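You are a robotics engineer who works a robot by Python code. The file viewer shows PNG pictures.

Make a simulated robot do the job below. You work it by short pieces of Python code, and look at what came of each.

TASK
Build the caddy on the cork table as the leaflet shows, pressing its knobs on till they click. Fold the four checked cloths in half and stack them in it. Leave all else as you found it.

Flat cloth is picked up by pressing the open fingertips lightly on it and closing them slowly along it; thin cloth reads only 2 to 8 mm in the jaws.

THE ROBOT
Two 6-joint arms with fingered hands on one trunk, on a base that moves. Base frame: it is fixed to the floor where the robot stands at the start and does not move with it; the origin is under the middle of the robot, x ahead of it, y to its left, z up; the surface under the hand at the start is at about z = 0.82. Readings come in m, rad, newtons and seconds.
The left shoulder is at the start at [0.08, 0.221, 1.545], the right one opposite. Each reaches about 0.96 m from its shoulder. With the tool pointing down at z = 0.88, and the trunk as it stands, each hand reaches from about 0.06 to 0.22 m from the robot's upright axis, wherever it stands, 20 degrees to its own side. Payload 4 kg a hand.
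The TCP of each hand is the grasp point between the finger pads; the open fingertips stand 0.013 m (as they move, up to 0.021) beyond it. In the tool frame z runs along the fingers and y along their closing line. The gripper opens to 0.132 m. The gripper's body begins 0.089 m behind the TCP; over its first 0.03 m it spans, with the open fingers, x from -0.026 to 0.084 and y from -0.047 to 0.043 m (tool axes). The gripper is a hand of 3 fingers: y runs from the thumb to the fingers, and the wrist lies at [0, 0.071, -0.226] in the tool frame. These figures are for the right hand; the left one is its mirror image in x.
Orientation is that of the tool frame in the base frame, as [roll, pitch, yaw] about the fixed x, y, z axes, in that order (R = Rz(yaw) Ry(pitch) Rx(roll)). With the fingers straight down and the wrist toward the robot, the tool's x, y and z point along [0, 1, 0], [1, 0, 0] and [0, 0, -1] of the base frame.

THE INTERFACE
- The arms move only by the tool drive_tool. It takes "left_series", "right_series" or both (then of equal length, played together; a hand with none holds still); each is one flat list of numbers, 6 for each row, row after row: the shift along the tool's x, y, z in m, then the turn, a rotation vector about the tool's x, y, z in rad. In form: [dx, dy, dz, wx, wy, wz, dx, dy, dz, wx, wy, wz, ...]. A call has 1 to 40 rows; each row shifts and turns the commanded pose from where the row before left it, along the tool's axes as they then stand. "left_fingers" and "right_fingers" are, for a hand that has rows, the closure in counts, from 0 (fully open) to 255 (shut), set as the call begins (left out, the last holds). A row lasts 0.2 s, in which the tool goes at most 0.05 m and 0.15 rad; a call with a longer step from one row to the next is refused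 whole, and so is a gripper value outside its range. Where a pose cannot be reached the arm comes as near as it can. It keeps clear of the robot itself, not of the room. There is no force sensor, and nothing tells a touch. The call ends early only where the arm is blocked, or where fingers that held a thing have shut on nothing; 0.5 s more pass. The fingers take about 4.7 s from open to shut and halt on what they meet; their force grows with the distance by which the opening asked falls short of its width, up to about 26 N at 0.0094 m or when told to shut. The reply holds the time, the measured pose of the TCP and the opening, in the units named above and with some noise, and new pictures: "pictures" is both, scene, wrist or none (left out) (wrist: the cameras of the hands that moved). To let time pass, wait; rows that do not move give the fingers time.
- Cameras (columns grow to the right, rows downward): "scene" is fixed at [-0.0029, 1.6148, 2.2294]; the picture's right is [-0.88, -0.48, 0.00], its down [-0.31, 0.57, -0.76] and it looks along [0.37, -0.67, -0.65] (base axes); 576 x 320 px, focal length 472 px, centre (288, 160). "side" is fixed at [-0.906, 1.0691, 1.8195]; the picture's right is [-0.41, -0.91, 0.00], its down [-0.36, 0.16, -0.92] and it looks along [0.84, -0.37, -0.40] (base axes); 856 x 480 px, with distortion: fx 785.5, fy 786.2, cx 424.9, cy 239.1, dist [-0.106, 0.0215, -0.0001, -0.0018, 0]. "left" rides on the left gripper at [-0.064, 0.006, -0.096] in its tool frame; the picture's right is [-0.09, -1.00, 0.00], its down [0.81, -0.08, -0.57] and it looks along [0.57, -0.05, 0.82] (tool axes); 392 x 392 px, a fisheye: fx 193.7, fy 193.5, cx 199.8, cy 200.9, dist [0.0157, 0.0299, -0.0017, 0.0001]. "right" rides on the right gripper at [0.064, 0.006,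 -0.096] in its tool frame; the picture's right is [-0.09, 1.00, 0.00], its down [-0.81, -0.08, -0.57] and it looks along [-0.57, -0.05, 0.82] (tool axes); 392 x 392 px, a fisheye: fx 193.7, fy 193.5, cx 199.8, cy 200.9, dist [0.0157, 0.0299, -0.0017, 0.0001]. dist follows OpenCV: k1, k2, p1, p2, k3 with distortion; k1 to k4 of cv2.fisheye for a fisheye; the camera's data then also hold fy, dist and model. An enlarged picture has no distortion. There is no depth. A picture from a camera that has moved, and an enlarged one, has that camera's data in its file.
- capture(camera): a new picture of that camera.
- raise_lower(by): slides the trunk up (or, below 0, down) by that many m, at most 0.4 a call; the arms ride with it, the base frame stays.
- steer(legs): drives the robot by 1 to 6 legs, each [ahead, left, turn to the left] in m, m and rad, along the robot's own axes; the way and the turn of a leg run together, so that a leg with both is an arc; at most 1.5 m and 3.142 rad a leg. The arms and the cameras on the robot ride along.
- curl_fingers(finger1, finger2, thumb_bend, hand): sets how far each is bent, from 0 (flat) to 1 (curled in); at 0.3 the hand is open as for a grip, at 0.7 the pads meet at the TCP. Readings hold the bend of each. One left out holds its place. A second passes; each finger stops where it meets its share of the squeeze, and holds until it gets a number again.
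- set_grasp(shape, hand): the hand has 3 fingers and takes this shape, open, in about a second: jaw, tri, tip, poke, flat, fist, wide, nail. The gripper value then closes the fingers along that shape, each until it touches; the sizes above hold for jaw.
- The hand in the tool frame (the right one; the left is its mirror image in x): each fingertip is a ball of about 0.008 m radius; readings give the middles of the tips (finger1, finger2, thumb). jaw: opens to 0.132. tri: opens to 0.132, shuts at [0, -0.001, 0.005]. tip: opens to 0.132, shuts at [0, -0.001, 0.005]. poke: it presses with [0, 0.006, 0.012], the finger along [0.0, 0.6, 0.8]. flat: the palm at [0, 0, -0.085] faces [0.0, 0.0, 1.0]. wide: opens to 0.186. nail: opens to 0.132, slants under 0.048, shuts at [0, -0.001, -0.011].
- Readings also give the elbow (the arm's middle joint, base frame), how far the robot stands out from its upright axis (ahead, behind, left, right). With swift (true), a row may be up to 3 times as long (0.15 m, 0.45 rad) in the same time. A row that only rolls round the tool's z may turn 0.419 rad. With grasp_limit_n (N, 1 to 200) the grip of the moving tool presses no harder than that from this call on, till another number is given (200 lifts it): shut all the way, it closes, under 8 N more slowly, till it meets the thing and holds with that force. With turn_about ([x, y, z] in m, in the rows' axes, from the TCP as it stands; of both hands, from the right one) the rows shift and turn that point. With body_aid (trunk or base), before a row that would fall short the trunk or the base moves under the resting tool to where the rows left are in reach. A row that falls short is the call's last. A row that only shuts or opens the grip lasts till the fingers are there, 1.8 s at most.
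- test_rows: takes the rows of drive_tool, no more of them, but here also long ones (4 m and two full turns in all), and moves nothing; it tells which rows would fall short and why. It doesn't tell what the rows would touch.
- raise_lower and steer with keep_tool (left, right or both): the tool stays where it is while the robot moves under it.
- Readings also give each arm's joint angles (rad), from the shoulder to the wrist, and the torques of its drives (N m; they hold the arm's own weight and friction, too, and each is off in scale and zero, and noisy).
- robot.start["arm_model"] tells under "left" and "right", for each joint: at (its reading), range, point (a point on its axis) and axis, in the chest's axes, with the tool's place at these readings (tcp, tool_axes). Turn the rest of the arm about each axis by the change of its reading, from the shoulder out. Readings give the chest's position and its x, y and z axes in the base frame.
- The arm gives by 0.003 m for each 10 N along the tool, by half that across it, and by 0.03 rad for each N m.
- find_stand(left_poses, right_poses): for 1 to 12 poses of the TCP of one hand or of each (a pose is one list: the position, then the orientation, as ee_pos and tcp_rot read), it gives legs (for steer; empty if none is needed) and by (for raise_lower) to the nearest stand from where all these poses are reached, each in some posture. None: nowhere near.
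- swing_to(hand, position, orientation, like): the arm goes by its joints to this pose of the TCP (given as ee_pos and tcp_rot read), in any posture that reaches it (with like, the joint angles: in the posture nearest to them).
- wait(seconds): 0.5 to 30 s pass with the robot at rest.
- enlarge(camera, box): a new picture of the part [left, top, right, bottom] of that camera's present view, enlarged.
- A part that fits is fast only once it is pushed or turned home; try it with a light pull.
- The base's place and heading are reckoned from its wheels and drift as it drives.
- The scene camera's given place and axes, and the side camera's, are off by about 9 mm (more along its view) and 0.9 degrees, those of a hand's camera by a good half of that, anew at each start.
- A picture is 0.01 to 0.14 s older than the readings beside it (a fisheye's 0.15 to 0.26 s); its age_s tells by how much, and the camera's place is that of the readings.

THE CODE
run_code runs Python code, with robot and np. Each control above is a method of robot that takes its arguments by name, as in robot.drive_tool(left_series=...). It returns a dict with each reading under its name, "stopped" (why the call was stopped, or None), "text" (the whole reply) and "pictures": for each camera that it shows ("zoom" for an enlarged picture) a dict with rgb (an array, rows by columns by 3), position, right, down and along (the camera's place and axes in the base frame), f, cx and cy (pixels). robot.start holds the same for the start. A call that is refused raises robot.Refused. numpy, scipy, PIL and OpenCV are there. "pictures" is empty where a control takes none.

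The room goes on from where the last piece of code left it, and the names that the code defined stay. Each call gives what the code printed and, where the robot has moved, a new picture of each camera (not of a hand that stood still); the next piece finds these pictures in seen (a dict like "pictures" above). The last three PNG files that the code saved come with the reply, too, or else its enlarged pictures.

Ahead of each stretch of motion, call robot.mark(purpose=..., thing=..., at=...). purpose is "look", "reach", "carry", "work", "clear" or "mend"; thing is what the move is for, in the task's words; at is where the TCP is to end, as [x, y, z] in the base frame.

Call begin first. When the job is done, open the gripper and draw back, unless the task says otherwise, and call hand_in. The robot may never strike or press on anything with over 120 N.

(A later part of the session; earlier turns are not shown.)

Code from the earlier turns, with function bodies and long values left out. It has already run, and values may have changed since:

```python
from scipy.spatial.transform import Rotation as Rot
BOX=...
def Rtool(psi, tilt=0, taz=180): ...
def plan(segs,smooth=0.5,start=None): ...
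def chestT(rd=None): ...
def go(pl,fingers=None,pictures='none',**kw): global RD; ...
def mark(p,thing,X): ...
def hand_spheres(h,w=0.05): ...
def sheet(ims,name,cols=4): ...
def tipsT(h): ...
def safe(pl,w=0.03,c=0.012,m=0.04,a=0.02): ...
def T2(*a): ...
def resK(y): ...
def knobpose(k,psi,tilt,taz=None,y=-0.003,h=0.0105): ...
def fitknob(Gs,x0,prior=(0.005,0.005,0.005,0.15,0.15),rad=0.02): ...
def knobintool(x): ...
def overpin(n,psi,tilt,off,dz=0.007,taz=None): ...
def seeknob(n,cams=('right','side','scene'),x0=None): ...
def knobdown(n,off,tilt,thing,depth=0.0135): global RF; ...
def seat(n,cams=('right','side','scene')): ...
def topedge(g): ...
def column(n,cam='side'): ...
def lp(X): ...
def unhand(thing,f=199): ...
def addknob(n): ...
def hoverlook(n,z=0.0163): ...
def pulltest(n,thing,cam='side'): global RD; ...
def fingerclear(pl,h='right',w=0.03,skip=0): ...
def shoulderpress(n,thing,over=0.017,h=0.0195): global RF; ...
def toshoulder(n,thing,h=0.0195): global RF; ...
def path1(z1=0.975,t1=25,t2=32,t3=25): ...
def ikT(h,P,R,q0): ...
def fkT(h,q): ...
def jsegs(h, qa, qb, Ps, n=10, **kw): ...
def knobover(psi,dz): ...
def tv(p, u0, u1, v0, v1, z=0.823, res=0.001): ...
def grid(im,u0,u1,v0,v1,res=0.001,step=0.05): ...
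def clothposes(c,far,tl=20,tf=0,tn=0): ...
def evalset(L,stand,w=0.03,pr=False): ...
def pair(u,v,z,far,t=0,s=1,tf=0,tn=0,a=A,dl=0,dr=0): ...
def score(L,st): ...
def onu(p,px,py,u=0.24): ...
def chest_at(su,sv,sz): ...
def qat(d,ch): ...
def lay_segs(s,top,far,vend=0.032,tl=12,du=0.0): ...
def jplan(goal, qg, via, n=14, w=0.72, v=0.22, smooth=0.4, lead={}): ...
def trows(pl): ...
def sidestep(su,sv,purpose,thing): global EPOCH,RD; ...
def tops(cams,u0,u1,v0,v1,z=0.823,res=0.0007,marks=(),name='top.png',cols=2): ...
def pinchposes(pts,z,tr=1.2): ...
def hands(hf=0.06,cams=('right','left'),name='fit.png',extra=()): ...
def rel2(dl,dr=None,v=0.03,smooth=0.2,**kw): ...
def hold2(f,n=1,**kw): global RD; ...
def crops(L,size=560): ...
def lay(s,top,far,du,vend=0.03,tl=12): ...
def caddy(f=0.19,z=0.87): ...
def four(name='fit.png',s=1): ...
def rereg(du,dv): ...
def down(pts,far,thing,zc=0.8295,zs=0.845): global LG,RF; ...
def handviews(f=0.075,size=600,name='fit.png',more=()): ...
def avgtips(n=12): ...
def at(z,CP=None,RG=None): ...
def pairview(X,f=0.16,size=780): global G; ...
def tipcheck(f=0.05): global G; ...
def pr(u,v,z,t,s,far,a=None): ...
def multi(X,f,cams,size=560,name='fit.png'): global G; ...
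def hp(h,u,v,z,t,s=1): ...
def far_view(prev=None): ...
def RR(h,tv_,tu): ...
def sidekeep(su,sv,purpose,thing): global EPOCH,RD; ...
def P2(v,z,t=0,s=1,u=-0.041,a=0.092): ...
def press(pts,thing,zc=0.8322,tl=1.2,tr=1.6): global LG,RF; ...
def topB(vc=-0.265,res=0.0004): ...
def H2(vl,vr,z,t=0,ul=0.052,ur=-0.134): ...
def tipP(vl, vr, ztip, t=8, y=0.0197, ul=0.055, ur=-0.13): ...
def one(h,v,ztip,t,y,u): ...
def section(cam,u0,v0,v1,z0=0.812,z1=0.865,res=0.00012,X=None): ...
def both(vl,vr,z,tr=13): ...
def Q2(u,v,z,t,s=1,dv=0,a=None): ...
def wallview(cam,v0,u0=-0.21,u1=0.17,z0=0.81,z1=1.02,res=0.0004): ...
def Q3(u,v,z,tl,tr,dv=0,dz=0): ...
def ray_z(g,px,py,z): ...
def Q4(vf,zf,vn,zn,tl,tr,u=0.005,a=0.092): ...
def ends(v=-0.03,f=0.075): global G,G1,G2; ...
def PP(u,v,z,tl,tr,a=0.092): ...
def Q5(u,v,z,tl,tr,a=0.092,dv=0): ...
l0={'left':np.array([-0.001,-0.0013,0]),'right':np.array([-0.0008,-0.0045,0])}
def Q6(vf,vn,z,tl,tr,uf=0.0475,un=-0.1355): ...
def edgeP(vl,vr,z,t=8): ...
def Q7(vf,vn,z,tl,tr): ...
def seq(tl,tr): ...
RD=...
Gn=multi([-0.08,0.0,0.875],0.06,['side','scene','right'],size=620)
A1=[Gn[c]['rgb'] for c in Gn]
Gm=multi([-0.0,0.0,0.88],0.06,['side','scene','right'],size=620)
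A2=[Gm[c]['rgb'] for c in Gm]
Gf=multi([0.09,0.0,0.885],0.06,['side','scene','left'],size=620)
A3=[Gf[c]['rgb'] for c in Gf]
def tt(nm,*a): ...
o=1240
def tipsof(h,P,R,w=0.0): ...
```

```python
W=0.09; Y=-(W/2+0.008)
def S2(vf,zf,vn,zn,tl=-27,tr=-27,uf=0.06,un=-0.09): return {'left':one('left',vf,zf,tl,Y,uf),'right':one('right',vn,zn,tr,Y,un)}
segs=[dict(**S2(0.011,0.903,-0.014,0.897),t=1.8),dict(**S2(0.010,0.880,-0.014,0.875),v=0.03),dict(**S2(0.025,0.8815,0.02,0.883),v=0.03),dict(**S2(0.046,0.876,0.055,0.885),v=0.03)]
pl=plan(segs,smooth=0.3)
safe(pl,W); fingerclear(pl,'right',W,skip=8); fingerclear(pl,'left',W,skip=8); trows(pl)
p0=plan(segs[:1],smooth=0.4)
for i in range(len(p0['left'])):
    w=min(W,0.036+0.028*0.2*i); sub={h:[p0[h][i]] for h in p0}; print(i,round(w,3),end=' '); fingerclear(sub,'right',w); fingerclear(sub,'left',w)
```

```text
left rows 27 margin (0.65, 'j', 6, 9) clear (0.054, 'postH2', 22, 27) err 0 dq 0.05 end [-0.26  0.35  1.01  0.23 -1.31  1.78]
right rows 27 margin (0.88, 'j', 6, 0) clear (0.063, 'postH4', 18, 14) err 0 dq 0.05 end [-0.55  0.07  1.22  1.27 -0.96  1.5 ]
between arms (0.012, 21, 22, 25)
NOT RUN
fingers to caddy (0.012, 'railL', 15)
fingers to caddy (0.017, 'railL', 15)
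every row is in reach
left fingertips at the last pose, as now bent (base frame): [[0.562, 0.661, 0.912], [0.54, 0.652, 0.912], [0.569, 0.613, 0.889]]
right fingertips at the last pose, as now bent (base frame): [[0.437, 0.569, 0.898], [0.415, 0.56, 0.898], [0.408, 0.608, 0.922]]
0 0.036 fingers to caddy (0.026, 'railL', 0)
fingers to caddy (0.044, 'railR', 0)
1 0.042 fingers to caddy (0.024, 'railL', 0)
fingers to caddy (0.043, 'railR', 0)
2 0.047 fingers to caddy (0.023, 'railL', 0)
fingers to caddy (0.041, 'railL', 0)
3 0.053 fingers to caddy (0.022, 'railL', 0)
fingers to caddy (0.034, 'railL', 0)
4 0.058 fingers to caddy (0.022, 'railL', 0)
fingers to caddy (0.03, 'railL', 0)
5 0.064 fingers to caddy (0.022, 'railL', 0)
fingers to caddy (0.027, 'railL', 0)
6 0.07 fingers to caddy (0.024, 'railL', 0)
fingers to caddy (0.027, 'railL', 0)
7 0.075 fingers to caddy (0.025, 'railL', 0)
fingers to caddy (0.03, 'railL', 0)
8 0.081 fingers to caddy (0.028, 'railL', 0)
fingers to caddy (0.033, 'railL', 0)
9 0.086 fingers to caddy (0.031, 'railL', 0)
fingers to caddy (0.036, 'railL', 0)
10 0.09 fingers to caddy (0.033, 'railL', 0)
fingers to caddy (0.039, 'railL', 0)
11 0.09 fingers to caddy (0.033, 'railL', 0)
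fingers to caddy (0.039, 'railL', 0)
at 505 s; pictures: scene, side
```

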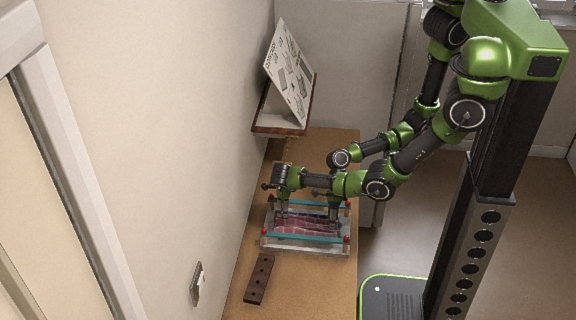

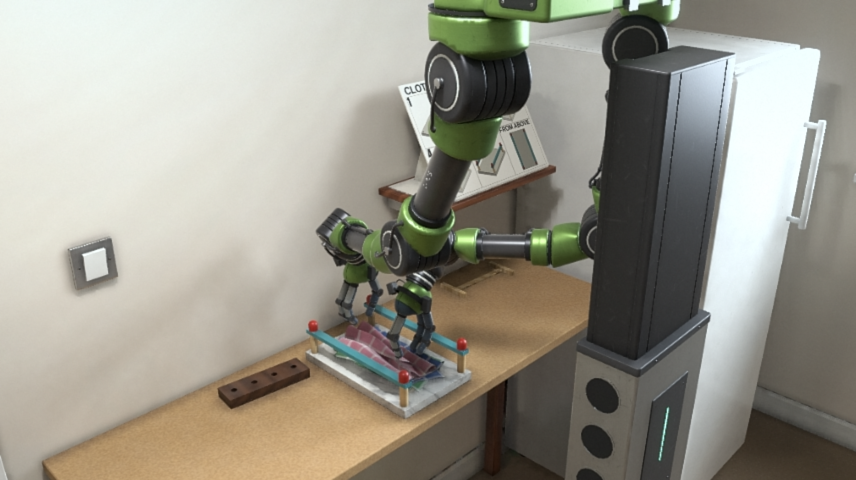

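```python
TIP={'left':np.array([0,Y,0.005]),'right':np.array([0,-Y,0.005])}
def st(h,u,v,z,t=-27,lean=0):
    R=Rot.from_rotvec([0,np.radians(lean),0]).as_matrix()@Rtool(90 if h=='left' else -90,t,90)
    return (np.array([u,v,z])-R@TIP[h]-l0[h],R)
l0={'left':np.array([0.0004,0.001,0.0002]),'right':np.array([0.0003,-0.003,0.0006])}
def S2(vf,zf,vn,zn,uf=0.06,un=-0.088): return {'left':st('left',uf,vf,zf),'right':st('right',un,vn,zn,lean=-8)}
segs=[dict(**S2(0.011,0.903,-0.014,0.897),t=1.8),dict(**S2(0.010,0.880,-0.014,0.875),v=0.03),dict(**S2(0.025,0.8815,0.02,0.883),v=0.03),dict(**S2(0.046,0.876,0.055,0.885),v=0.03)]
pl=plan(segs,smooth=0.3)
ok=safe(pl,W); f1=fingerclear(pl,'right',W,skip=8); f2=fingerclear(pl,'left',W,skip=8)
if ok and min(f1,f2)>0.008:
    mark('mend','pink checked cloth',[-0.09,0.035,0.925])
    go(plan(segs[:1],smooth=0.4),fingers={'left':81,'right':81})
    print(RD['left_fingertips'],RD['right_fingertips']); print(tipsT('left'),tipsT('right'))
    ends(0.01,0.085)
```

```text
left rows 27 margin (0.65, 'j', 6, 9) clear (0.055, 'postH2', 22, 27) err 0 dq 0.05 end [-0.27  0.35  1.01  0.23 -1.3   1.79]
right rows 27 margin (0.88, 'j', 6, 0) clear (0.053, 'postH4', 18, 14) err 0 dq 0.06 end [-0.59  0.    1.29  1.28 -0.88  1.38]
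between arms (0.026, 21, 22, 22)
fingers to caddy (0.011, 'railL', 15)
fingers to caddy (0.017, 'railL', 15)
left T [0.06   0.0556 0.9311] off cmd mm [ 0.4  0.6 -0.2] deg [ 0.08 -0.17 -0.34] w 0.0904 tq [-0.27, 15.75, -1.0, 6.65, 0.12, 0.06, 0.2]
right T [-0.0923  0.0308  0.9254] off cmd mm [ 0.  -3.2  0.8] deg [ 0.19 -0.19 -0.23] w 0.0898 tq [-1.23, 7.99, -0.28, 5.33, 0.58, 0.25, 0.07]
[[-0.0124, 0.0528, 0.0045], [0.0119, 0.052, 0.0052], [-0.0003, -0.0543, 0.004]] [[0.0121, 0.0531, 0.006], [-0.012, 0.0532, 0.0059], [0.0004, -0.0539, 0.0035]]
[[0.0727 0.1046 0.9512]
 [0.0484 0.1043 0.9501]
 [0.0601 0.009  0.9028]] [[-0.0763 -0.0138  0.8978]
 [-0.1001 -0.0138  0.8944]
 [-0.0947  0.0803  0.9468]]
at 508 s; pictures: scene, right, left, side, fit.png
```

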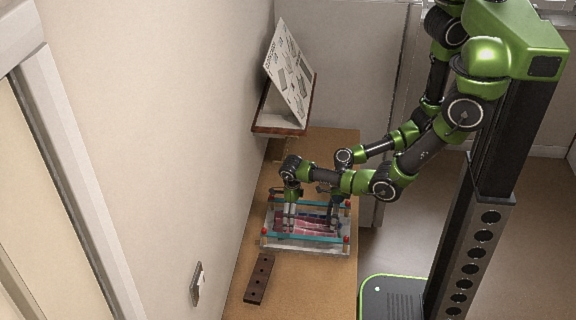

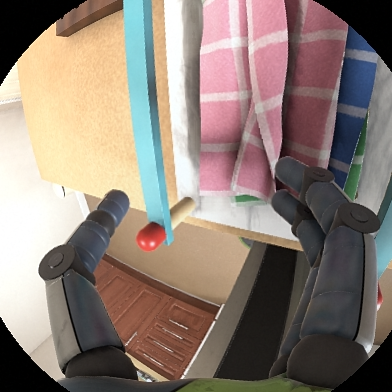

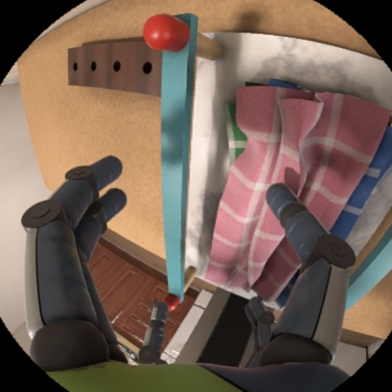

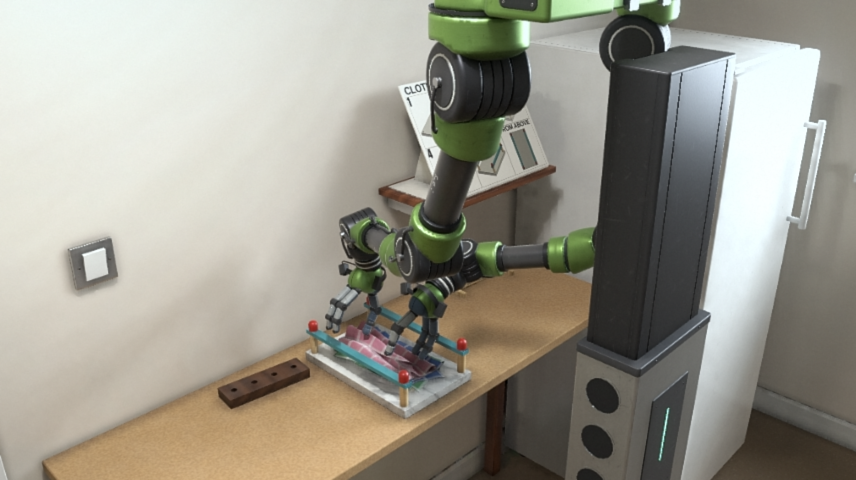

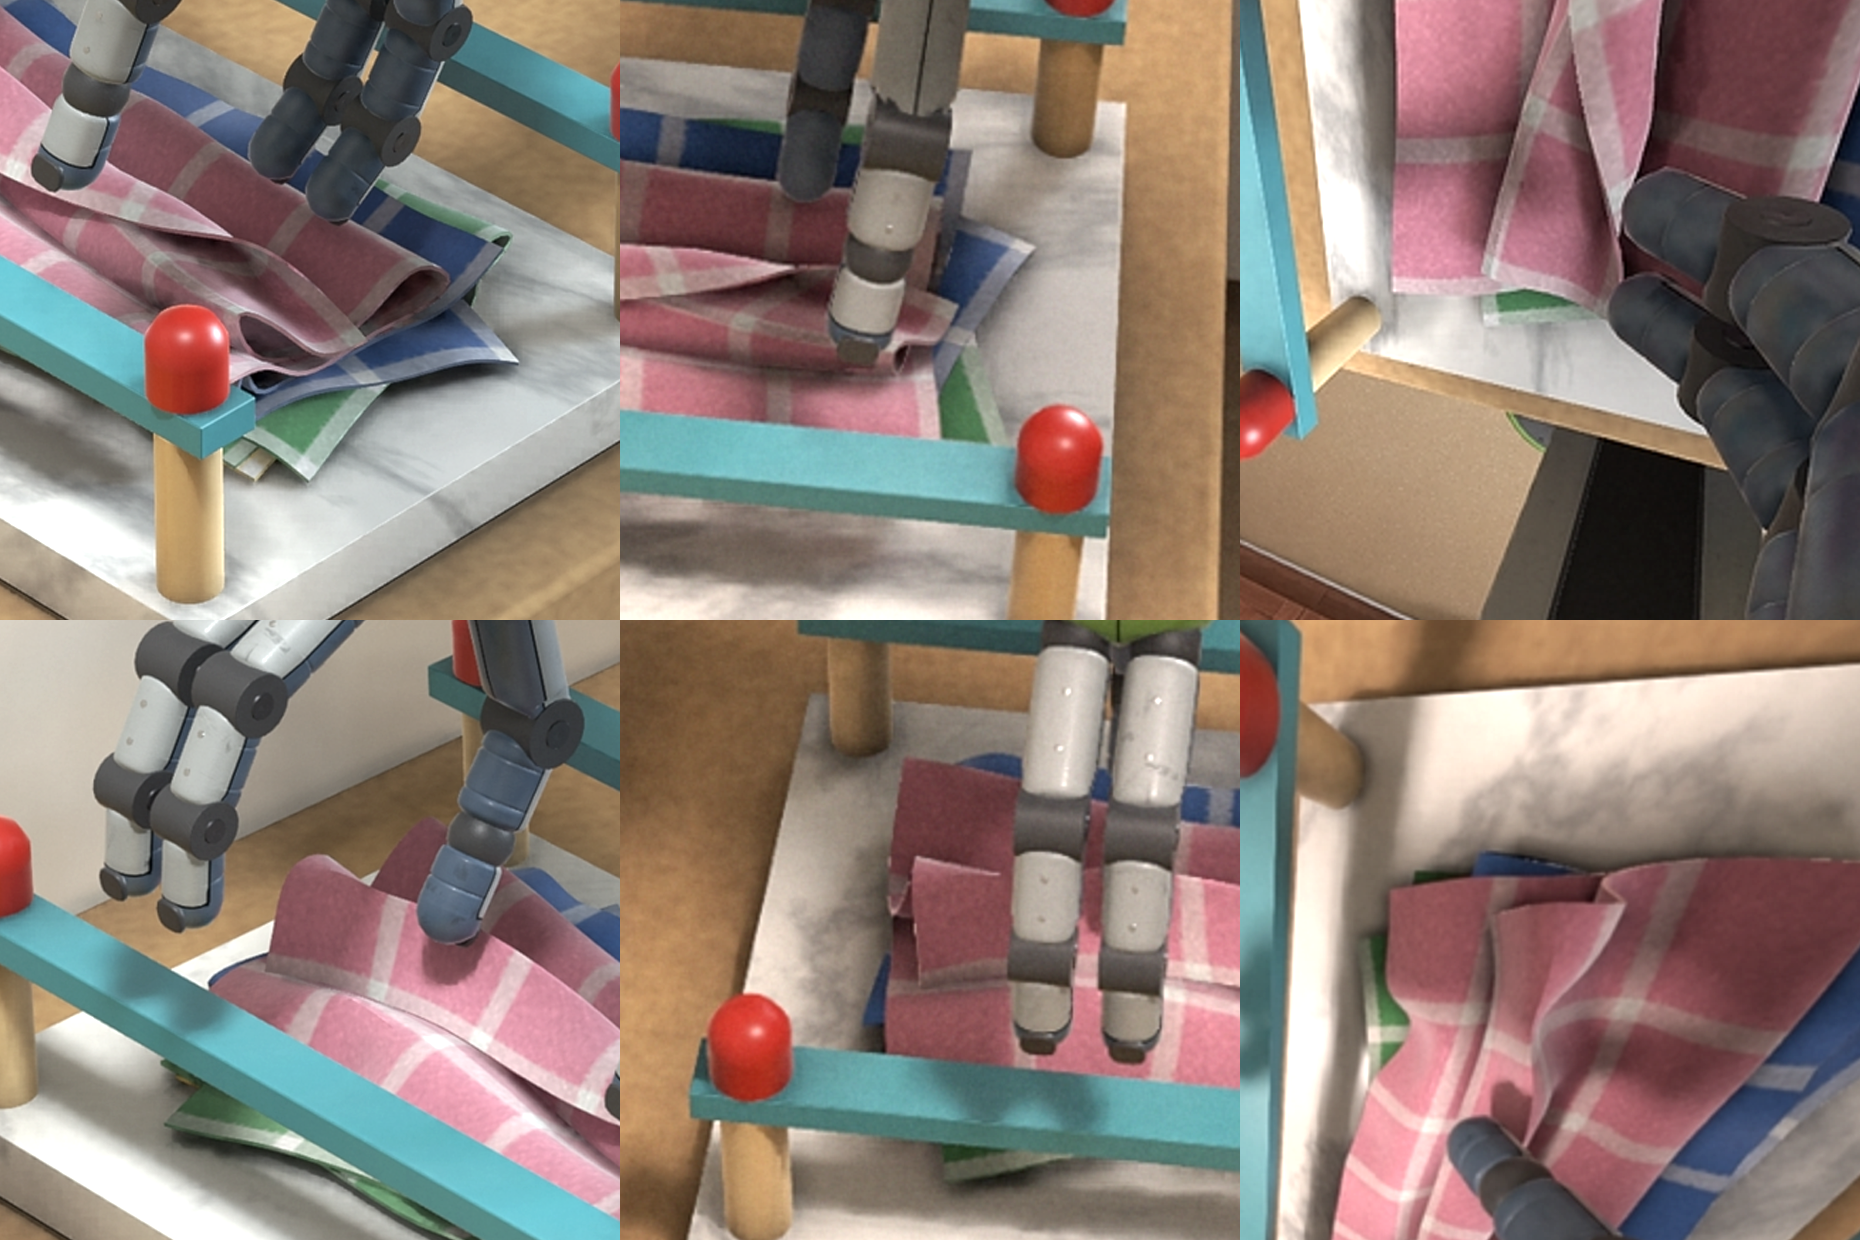

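```python
TIP={'left':np.array([0,-0.0543,0.004]),'right':np.array([0,0.0531,0.006])}
segs=[dict(**S2(0.0085,0.880,-0.015,0.8765),v=0.03),dict(**S2(0.012,0.880,-0.004,0.877),v=0.03),dict(**S2(0.024,0.881,0.018,0.884),v=0.03)]
pl=plan(segs,smooth=0.25)
ok=safe(pl,W); f1=fingerclear(pl,'right',W); f2=fingerclear(pl,'left',W)
if ok and min(f1,f2)>0.008:
    mark('mend','pink checked cloth',[-0.09,0.063,0.912])
    go(pl)
    print(tipsT('left'),tipsT('right'))
    ends(0.01,0.075)
    tops(['left','right'],-0.17,0.17,-0.11,0.11,z=0.872,res=0.0003,cols=2)
```

```text
left rows 11 margin (0.64, 'j', 6, 0) clear (0.069, 'postH2', 22, 10) err 0 dq 0.03 end [-0.31  0.36  1.    0.23 -1.3   1.83]
right rows 11 margin (0.95, 'j', 6, 0) clear (0.054, 'postH4', 18, 5) err 0 dq 0.02 end [-0.5  -0.05  1.34  1.27 -0.96  1.35]
between arms (0.027, 21, 22, 10)
fingers to caddy (0.013, 'railL', 5)
fingers to caddy (0.016, 'railL', 5)
left T [0.0604 0.0697 0.9089] off cmd mm [ 0.8  0.1 -0.1] deg [ 0.08 -0.17 -0.34] w 0.0906 tq [0.94, 14.86, 0.11, 6.43, -0.07, -0.19, 0.04]
right T [-0.0921  0.063   0.9133] off cmd mm [ 0.3 -2.6  0.7] deg [ 0.08 -0.31 -0.25] w 0.0898 tq [-1.43, 8.89, -0.28, 5.14, 0.63, 0.21, 0.02]
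[[0.073  0.1187 0.929 ]
 [0.0487 0.1184 0.9279]
 [0.0605 0.0232 0.8806]] [[-0.0761  0.0183  0.8858]
 [-0.0999  0.0183  0.8824]
 [-0.0946  0.1126  0.9346]]
at 511 s; pictures: scene, right, left, side, fit.png, top.png
```

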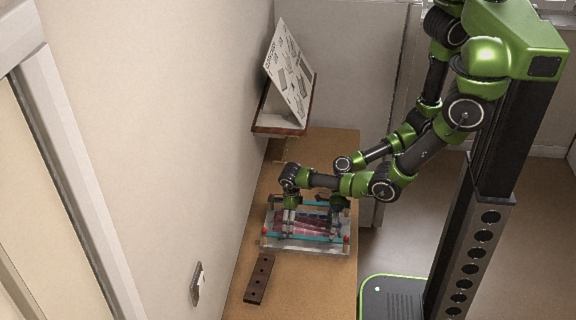

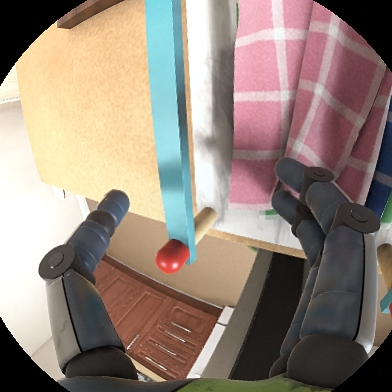

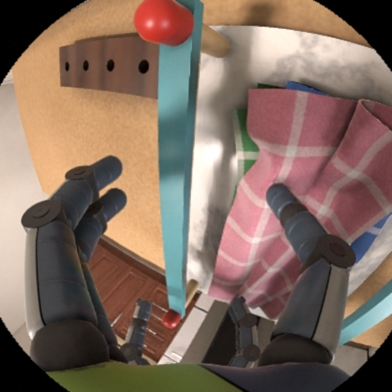

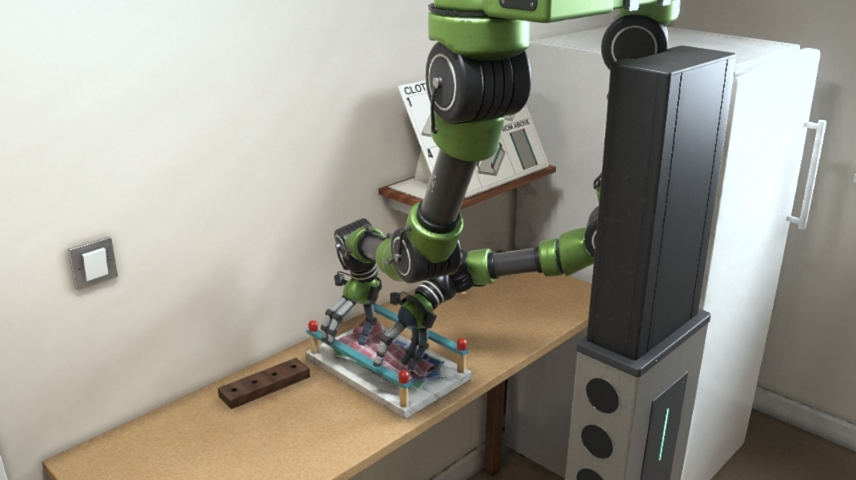

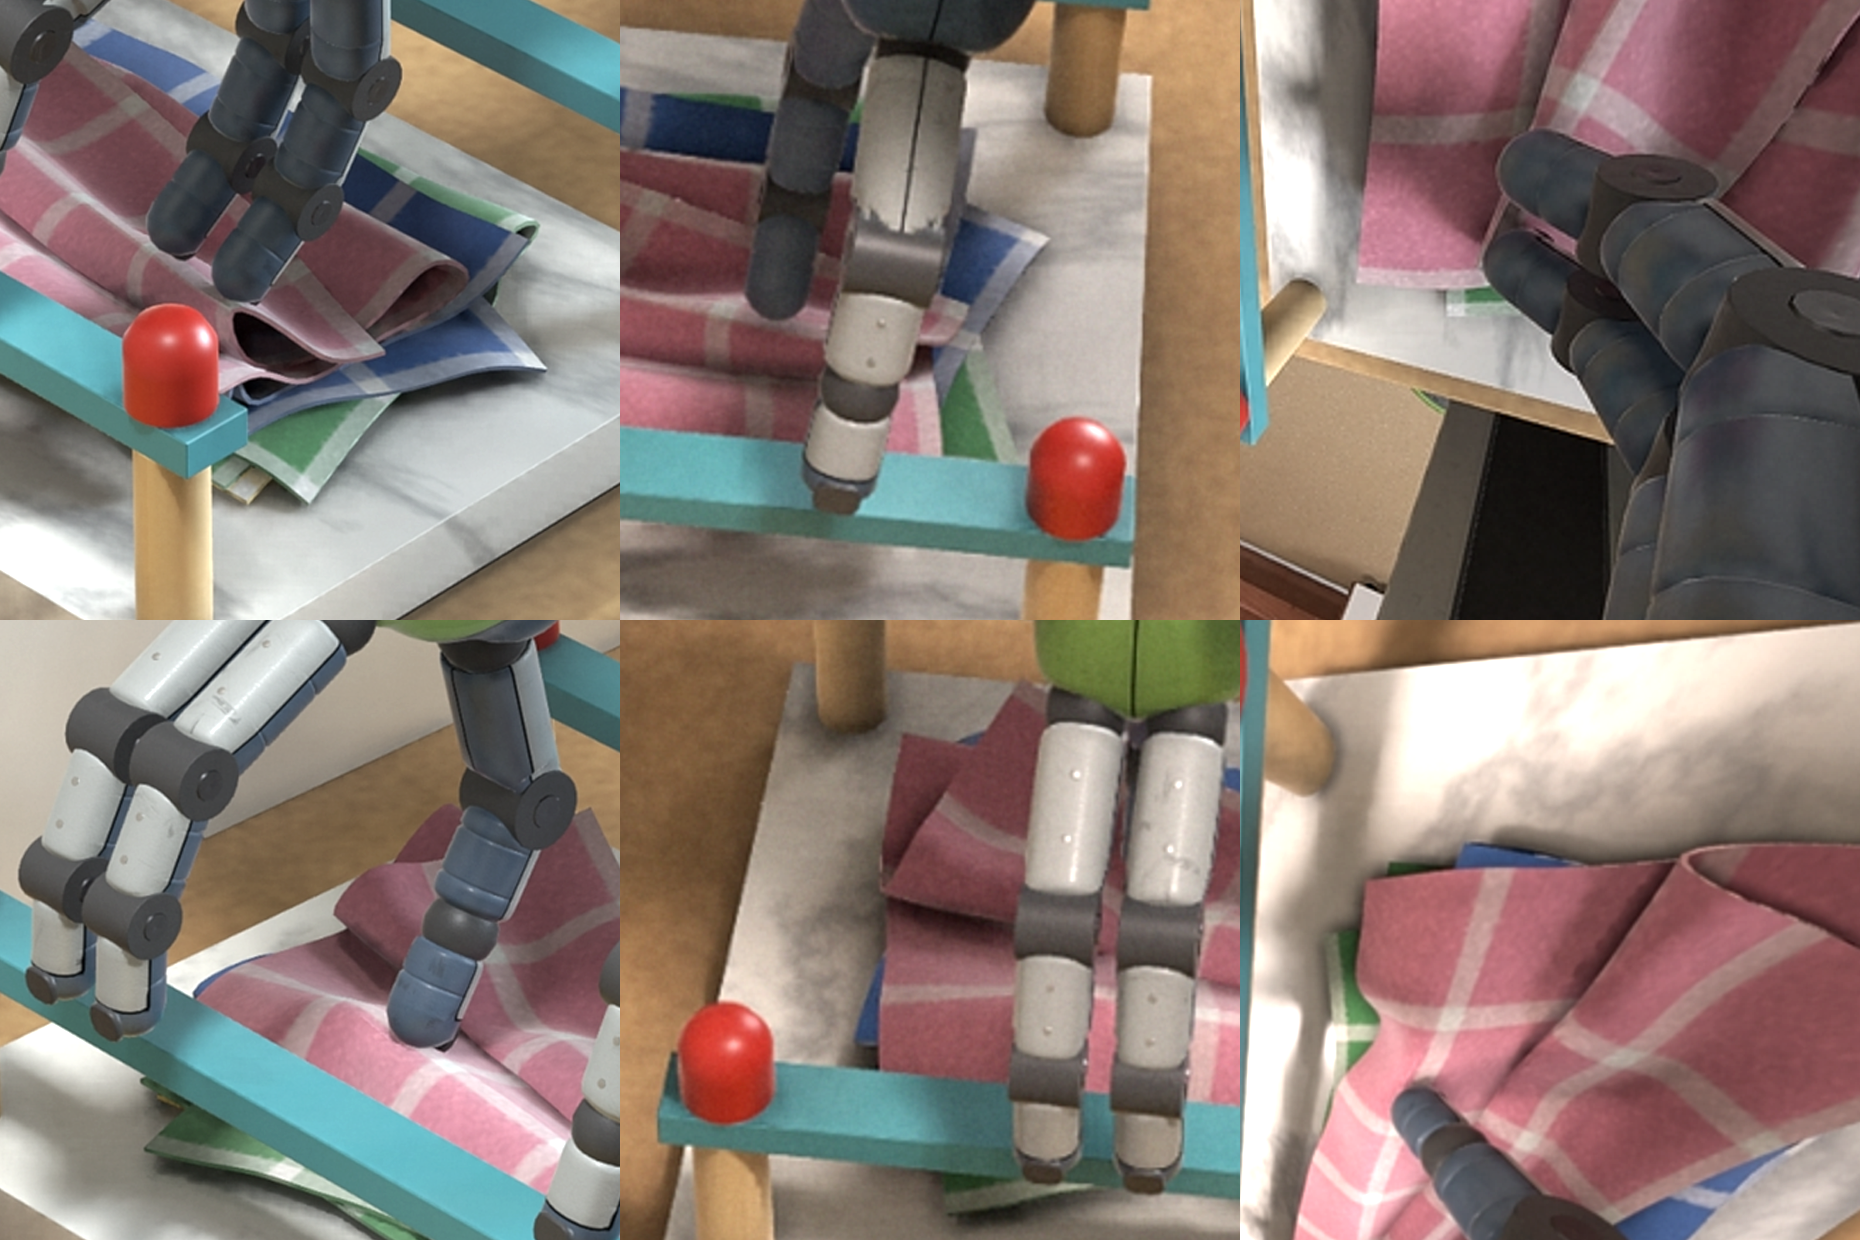

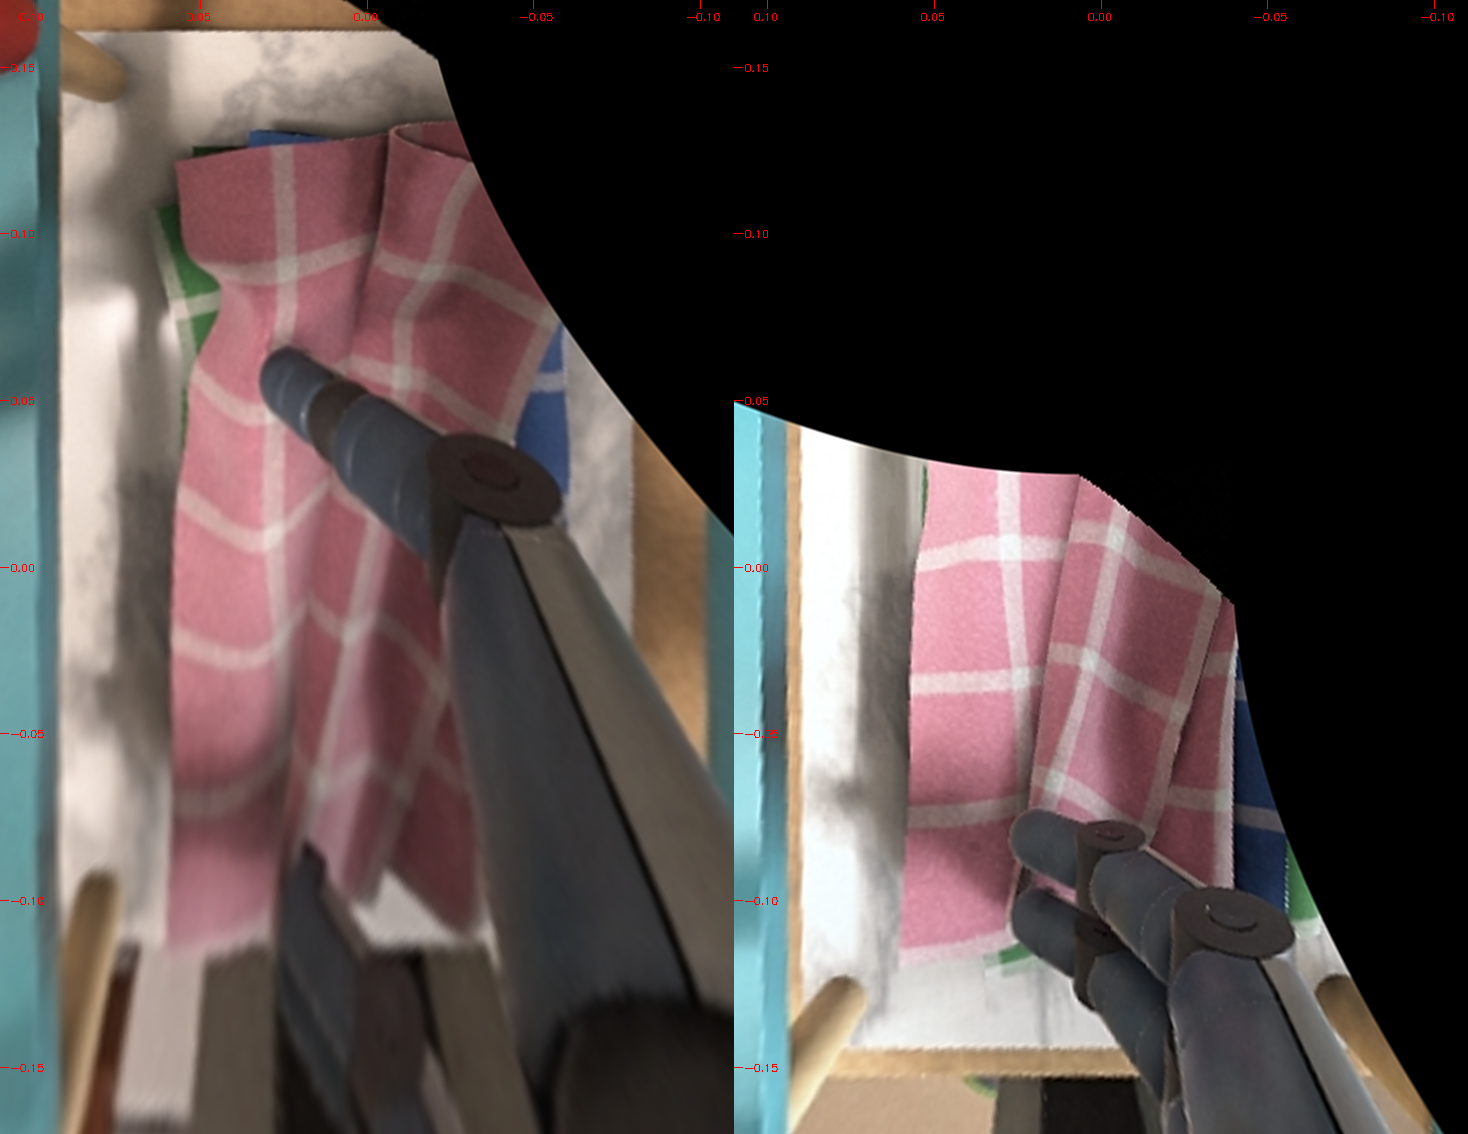

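```python
Gn=multi([-0.08,-0.01,0.875],0.06,['side','scene','right'],size=620); A1=[Gn[c]['rgb'] for c in Gn]
Gm=multi([-0.0,-0.025,0.875],0.06,['side','scene','right'],size=620); A2=[Gm[c]['rgb'] for c in Gm]
Gf=multi([0.08,-0.035,0.88],0.06,['side','scene','left'],size=620); A3=[Gf[c]['rgb'] for c in Gf]
print(len(A1),len(A2),len(A3))
sheet([np.clip(a.astype(float)*1.35,0,255).astype(np.uint8) for a in A1+A2+A3],'fit.png',3)
```

```text
3 3 3
at 511 s; pictures: fit.png
```

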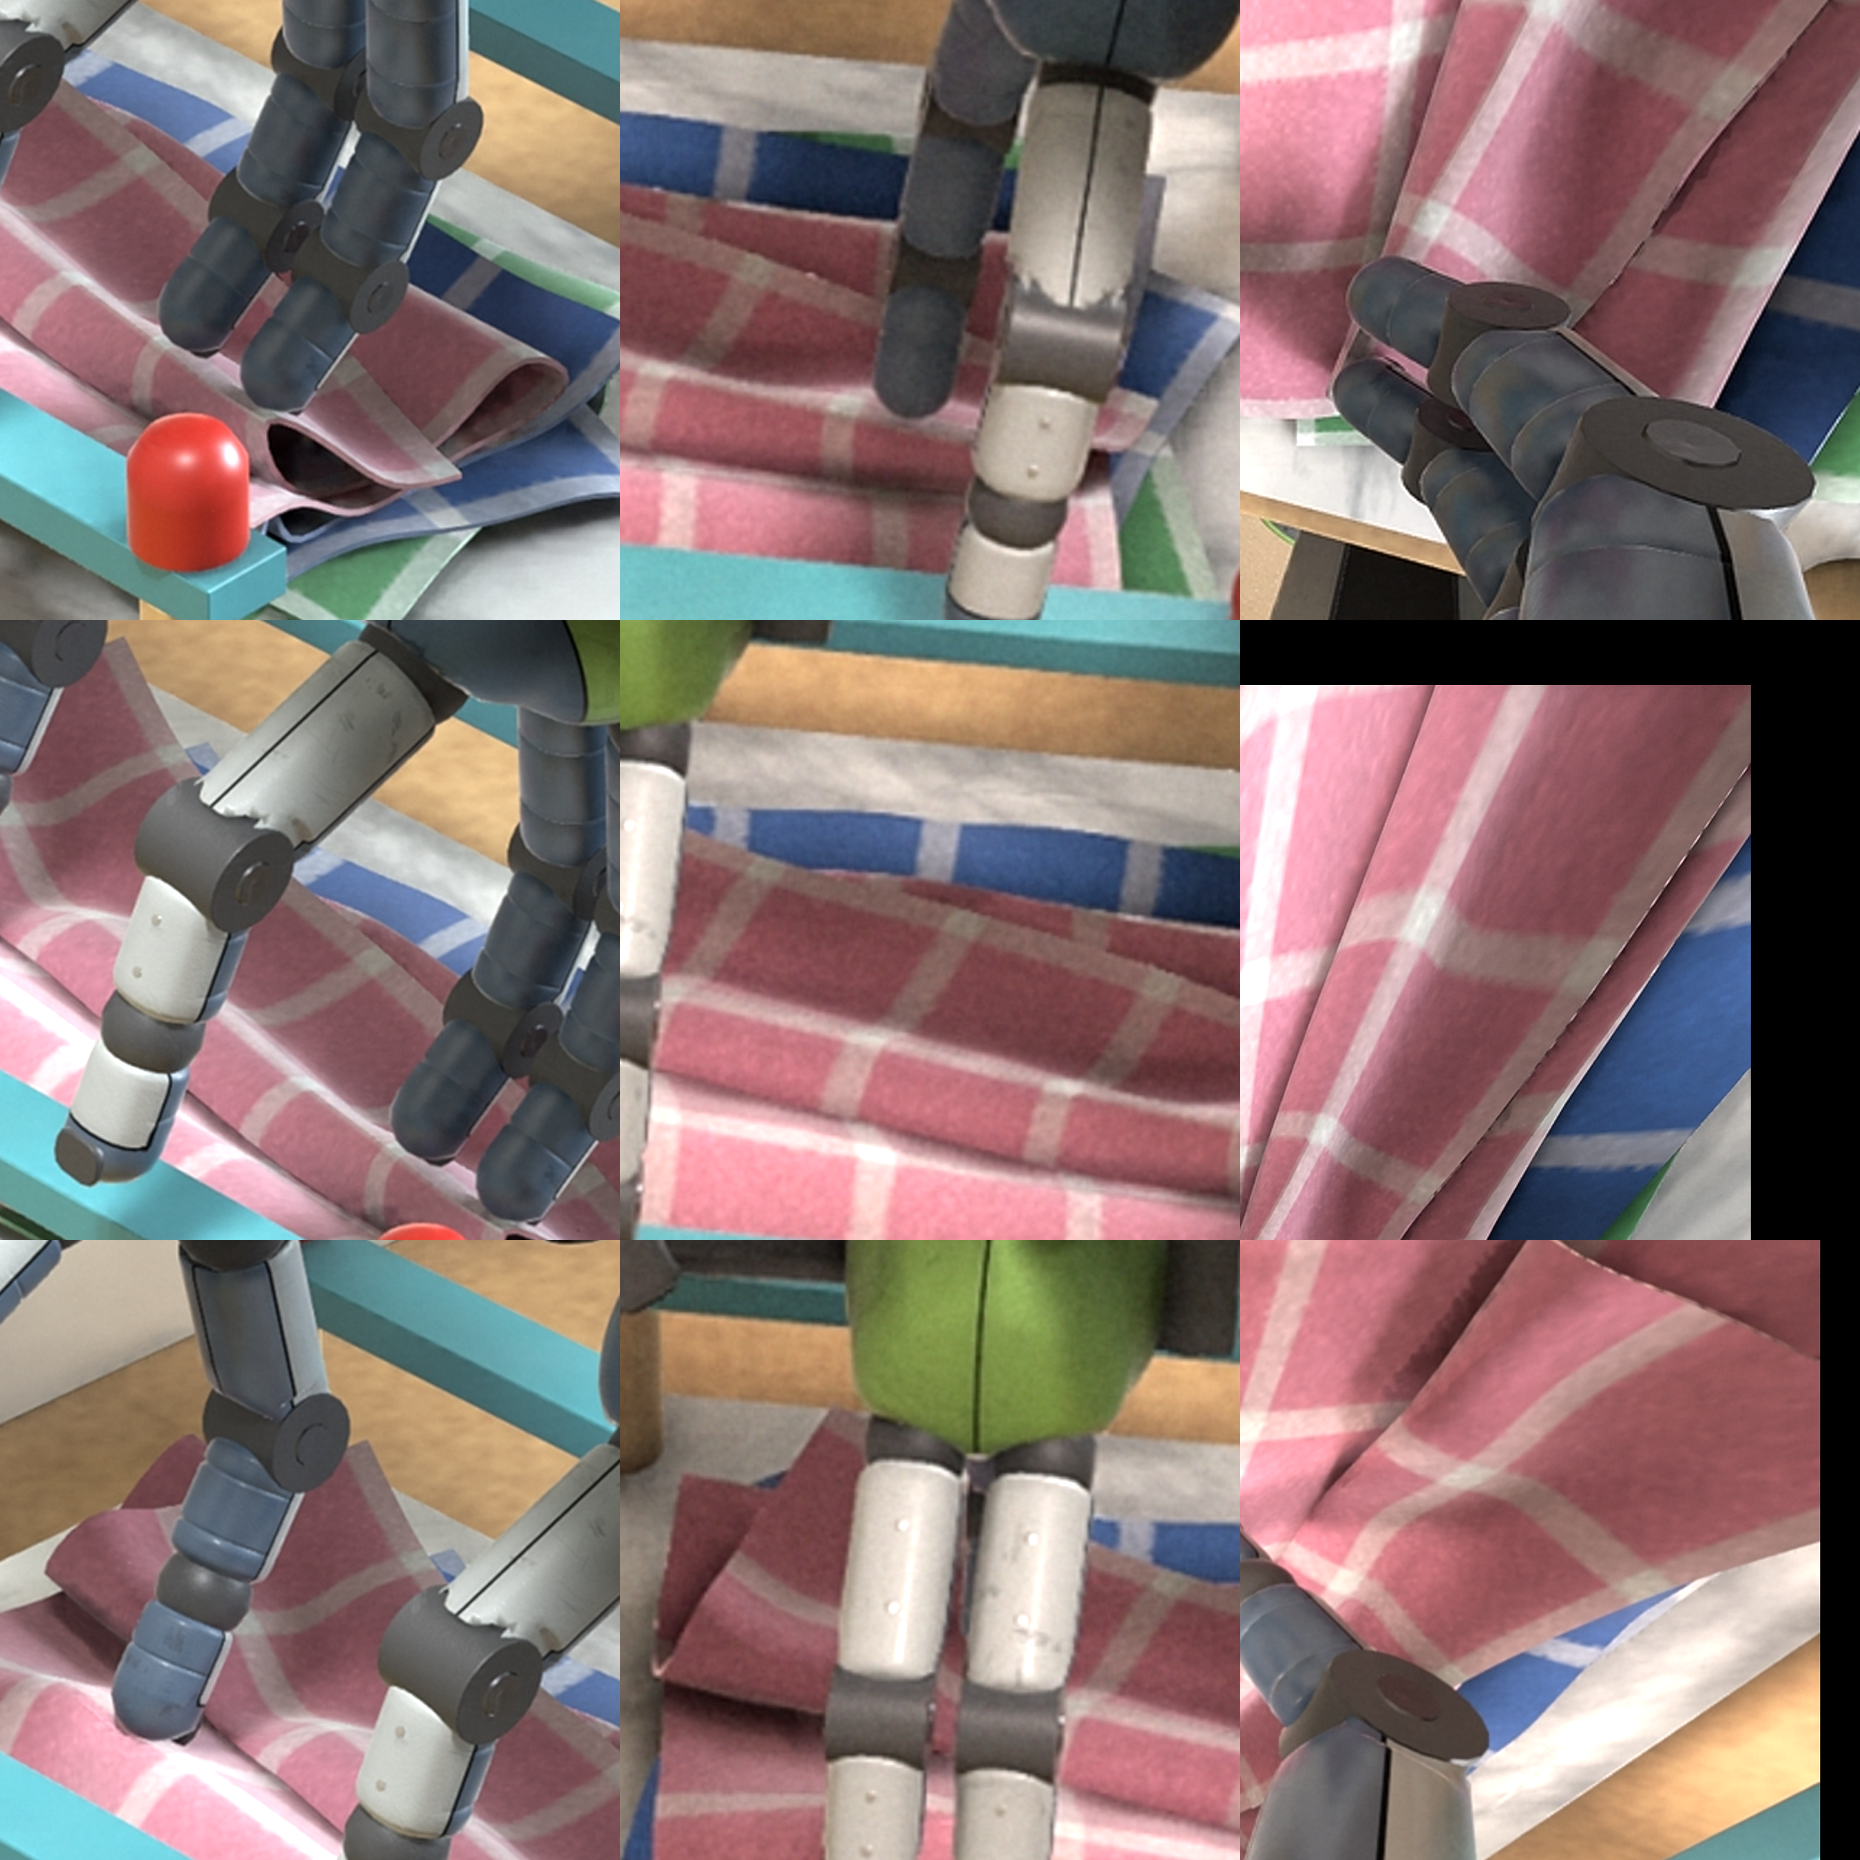

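```python
G=Gn
tt('near corner',('side',461,478),('scene',1158,402))
tt('edge l4',('side',140,160),('scene',752,265),('right',1722,98))
tt('s5 l4',('side',72,275),('scene',660,370),('right',1545,8))
tt('s5 l5',('side',157,348),('scene',850,403),('right',1425,215))
tt('s3 l5 ',('side',490,265),('right',1760,255))
G=Gm; o=620
tt('far corner',('side',130,637-o),('scene',620,0)) if False else None
tt('edge l3',('scene',965,922-o),('right',1600,960-o))
tt('edge l4',('side',372,962-o),('scene',1163,985-o),('right',1418,1190-o))
tt('s5 l3',('scene',875,1040-o),('right',1418,925-o))
G=Gf; o=1240
tt('far corner',('side',367,1441-o),('scene',830,1411-o))
tt('edge l1',('side',420,1562-o),('left',1655,1592-o))
tt('edge l2',('scene',1170,1590-o),('left',1455,1678-o))
tt('s5 l1',('side',262,1615-o),('left',1470,1475-o))
tt('s5 edge',('side',160,1510-o),('scene',725,1578-o),('left',1705,1310-o))
tt('2nd fold end',('side',46,1572-o),('scene',662,1668-o))
tt('main fold end',('side',192,1436-o),('scene',680,1477-o))
```

```text
near corner            [-0.1251 -0.0056  0.8596] [0.0001, 0.0001]
edge l4                [-0.0423 -0.0092  0.8915] [0.0059, 0.0058, 0.0078]
s5 l4                  [-0.029   0.0038  0.8665] [0.0009, 0.0003, 0.0011]
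s5 l5                  [-0.0647  0.0149  0.8721] [0.0014, 0.002, 0.001]
s3 l5                  [-0.0763 -0.0511  0.8591] [0.0104, 0.0104]
edge l3                [-0.0049 -0.0366  0.8667] [0.0012, 0.0012]
edge l4                [-0.0426 -0.0086  0.8914] [0.0058, 0.0063, 0.0076]
s5 l3                  [ 0.0093 -0.0052  0.8649] [0.0008, 0.0008]
far corner             [ 0.1045 -0.072   0.8786] [0.0008, 0.0008]
edge l1                [ 0.0734 -0.0581  0.8707] [0.0004, 0.0004]
edge l2                [ 0.0342 -0.0468  0.8634] [0.0008, 0.0008]
s5 l1                  [ 0.0857 -0.0245  0.8661] [0.0024, 0.0024]
s5 edge                [ 0.1203 -0.0317  0.873 ] [0.001, 0.0019, 0.001]
2nd fold end           [ 0.1293 -0.0102  0.8659] [0.0005, 0.0005]
main fold end          [ 0.1312 -0.05    0.8787] [0.0003, 0.0003]
at 511 s; pictures: none, as the robot has not moved
```

```python
def N(v,z,u=-0.092,lean=-4,t=-27): return {'right':st('right',u,v,z,t,lean)}
segs=[dict(**N(0.006,0.886),v=0.035),dict(**N(-0.008,0.879),v=0.035),dict(**N(-0.008,0.8705),v=0.025),dict(**N(-0.008,0.8703),t=0.15),dict(**N(0.007,0.8715),v=0.02)]
pl=plan(segs,smooth=0.2)
ok=safe(pl,W,a=0.018); f1=fingerclear(pl,'right',W)
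if ok and f1>0.004:
    mark('mend','pink checked cloth',[-0.094,0.052,0.90])
    go(pl)
    print(tipsT('right'))
    Gn=multi([-0.09,0.005,0.87],0.06,['side','scene','right'],size=620)
    tops(['left','right'],-0.17,0.17,-0.11,0.11,z=0.868,res=0.0003,cols=2)
```

```text
right rows 12 margin (0.95, 'j', 6, 4) clear (0.055, 'postH4', 18, 7) err 0 dq 0.04 end [-0.45 -0.03  1.29  1.28 -1.02  1.37]
between arms (0.023, 21, 22, 2)
fingers to caddy (0.007, 'railL', 7)
right T [-0.0948  0.0518  0.9009] off cmd mm [-0.5 -2.8  0.6] deg [ 0.08 -0.18 -0.2 ] w 0.0898 tq [-1.48, 8.78, -0.35, 5.49, 0.58, 0.18, 0.13]
[[-0.0808  0.0072  0.8723]
 [-0.1048  0.0071  0.8706]
 [-0.0958  0.1014  0.9223]]
at 514 s; pictures: scene, right, side, fit.png, top.png
```

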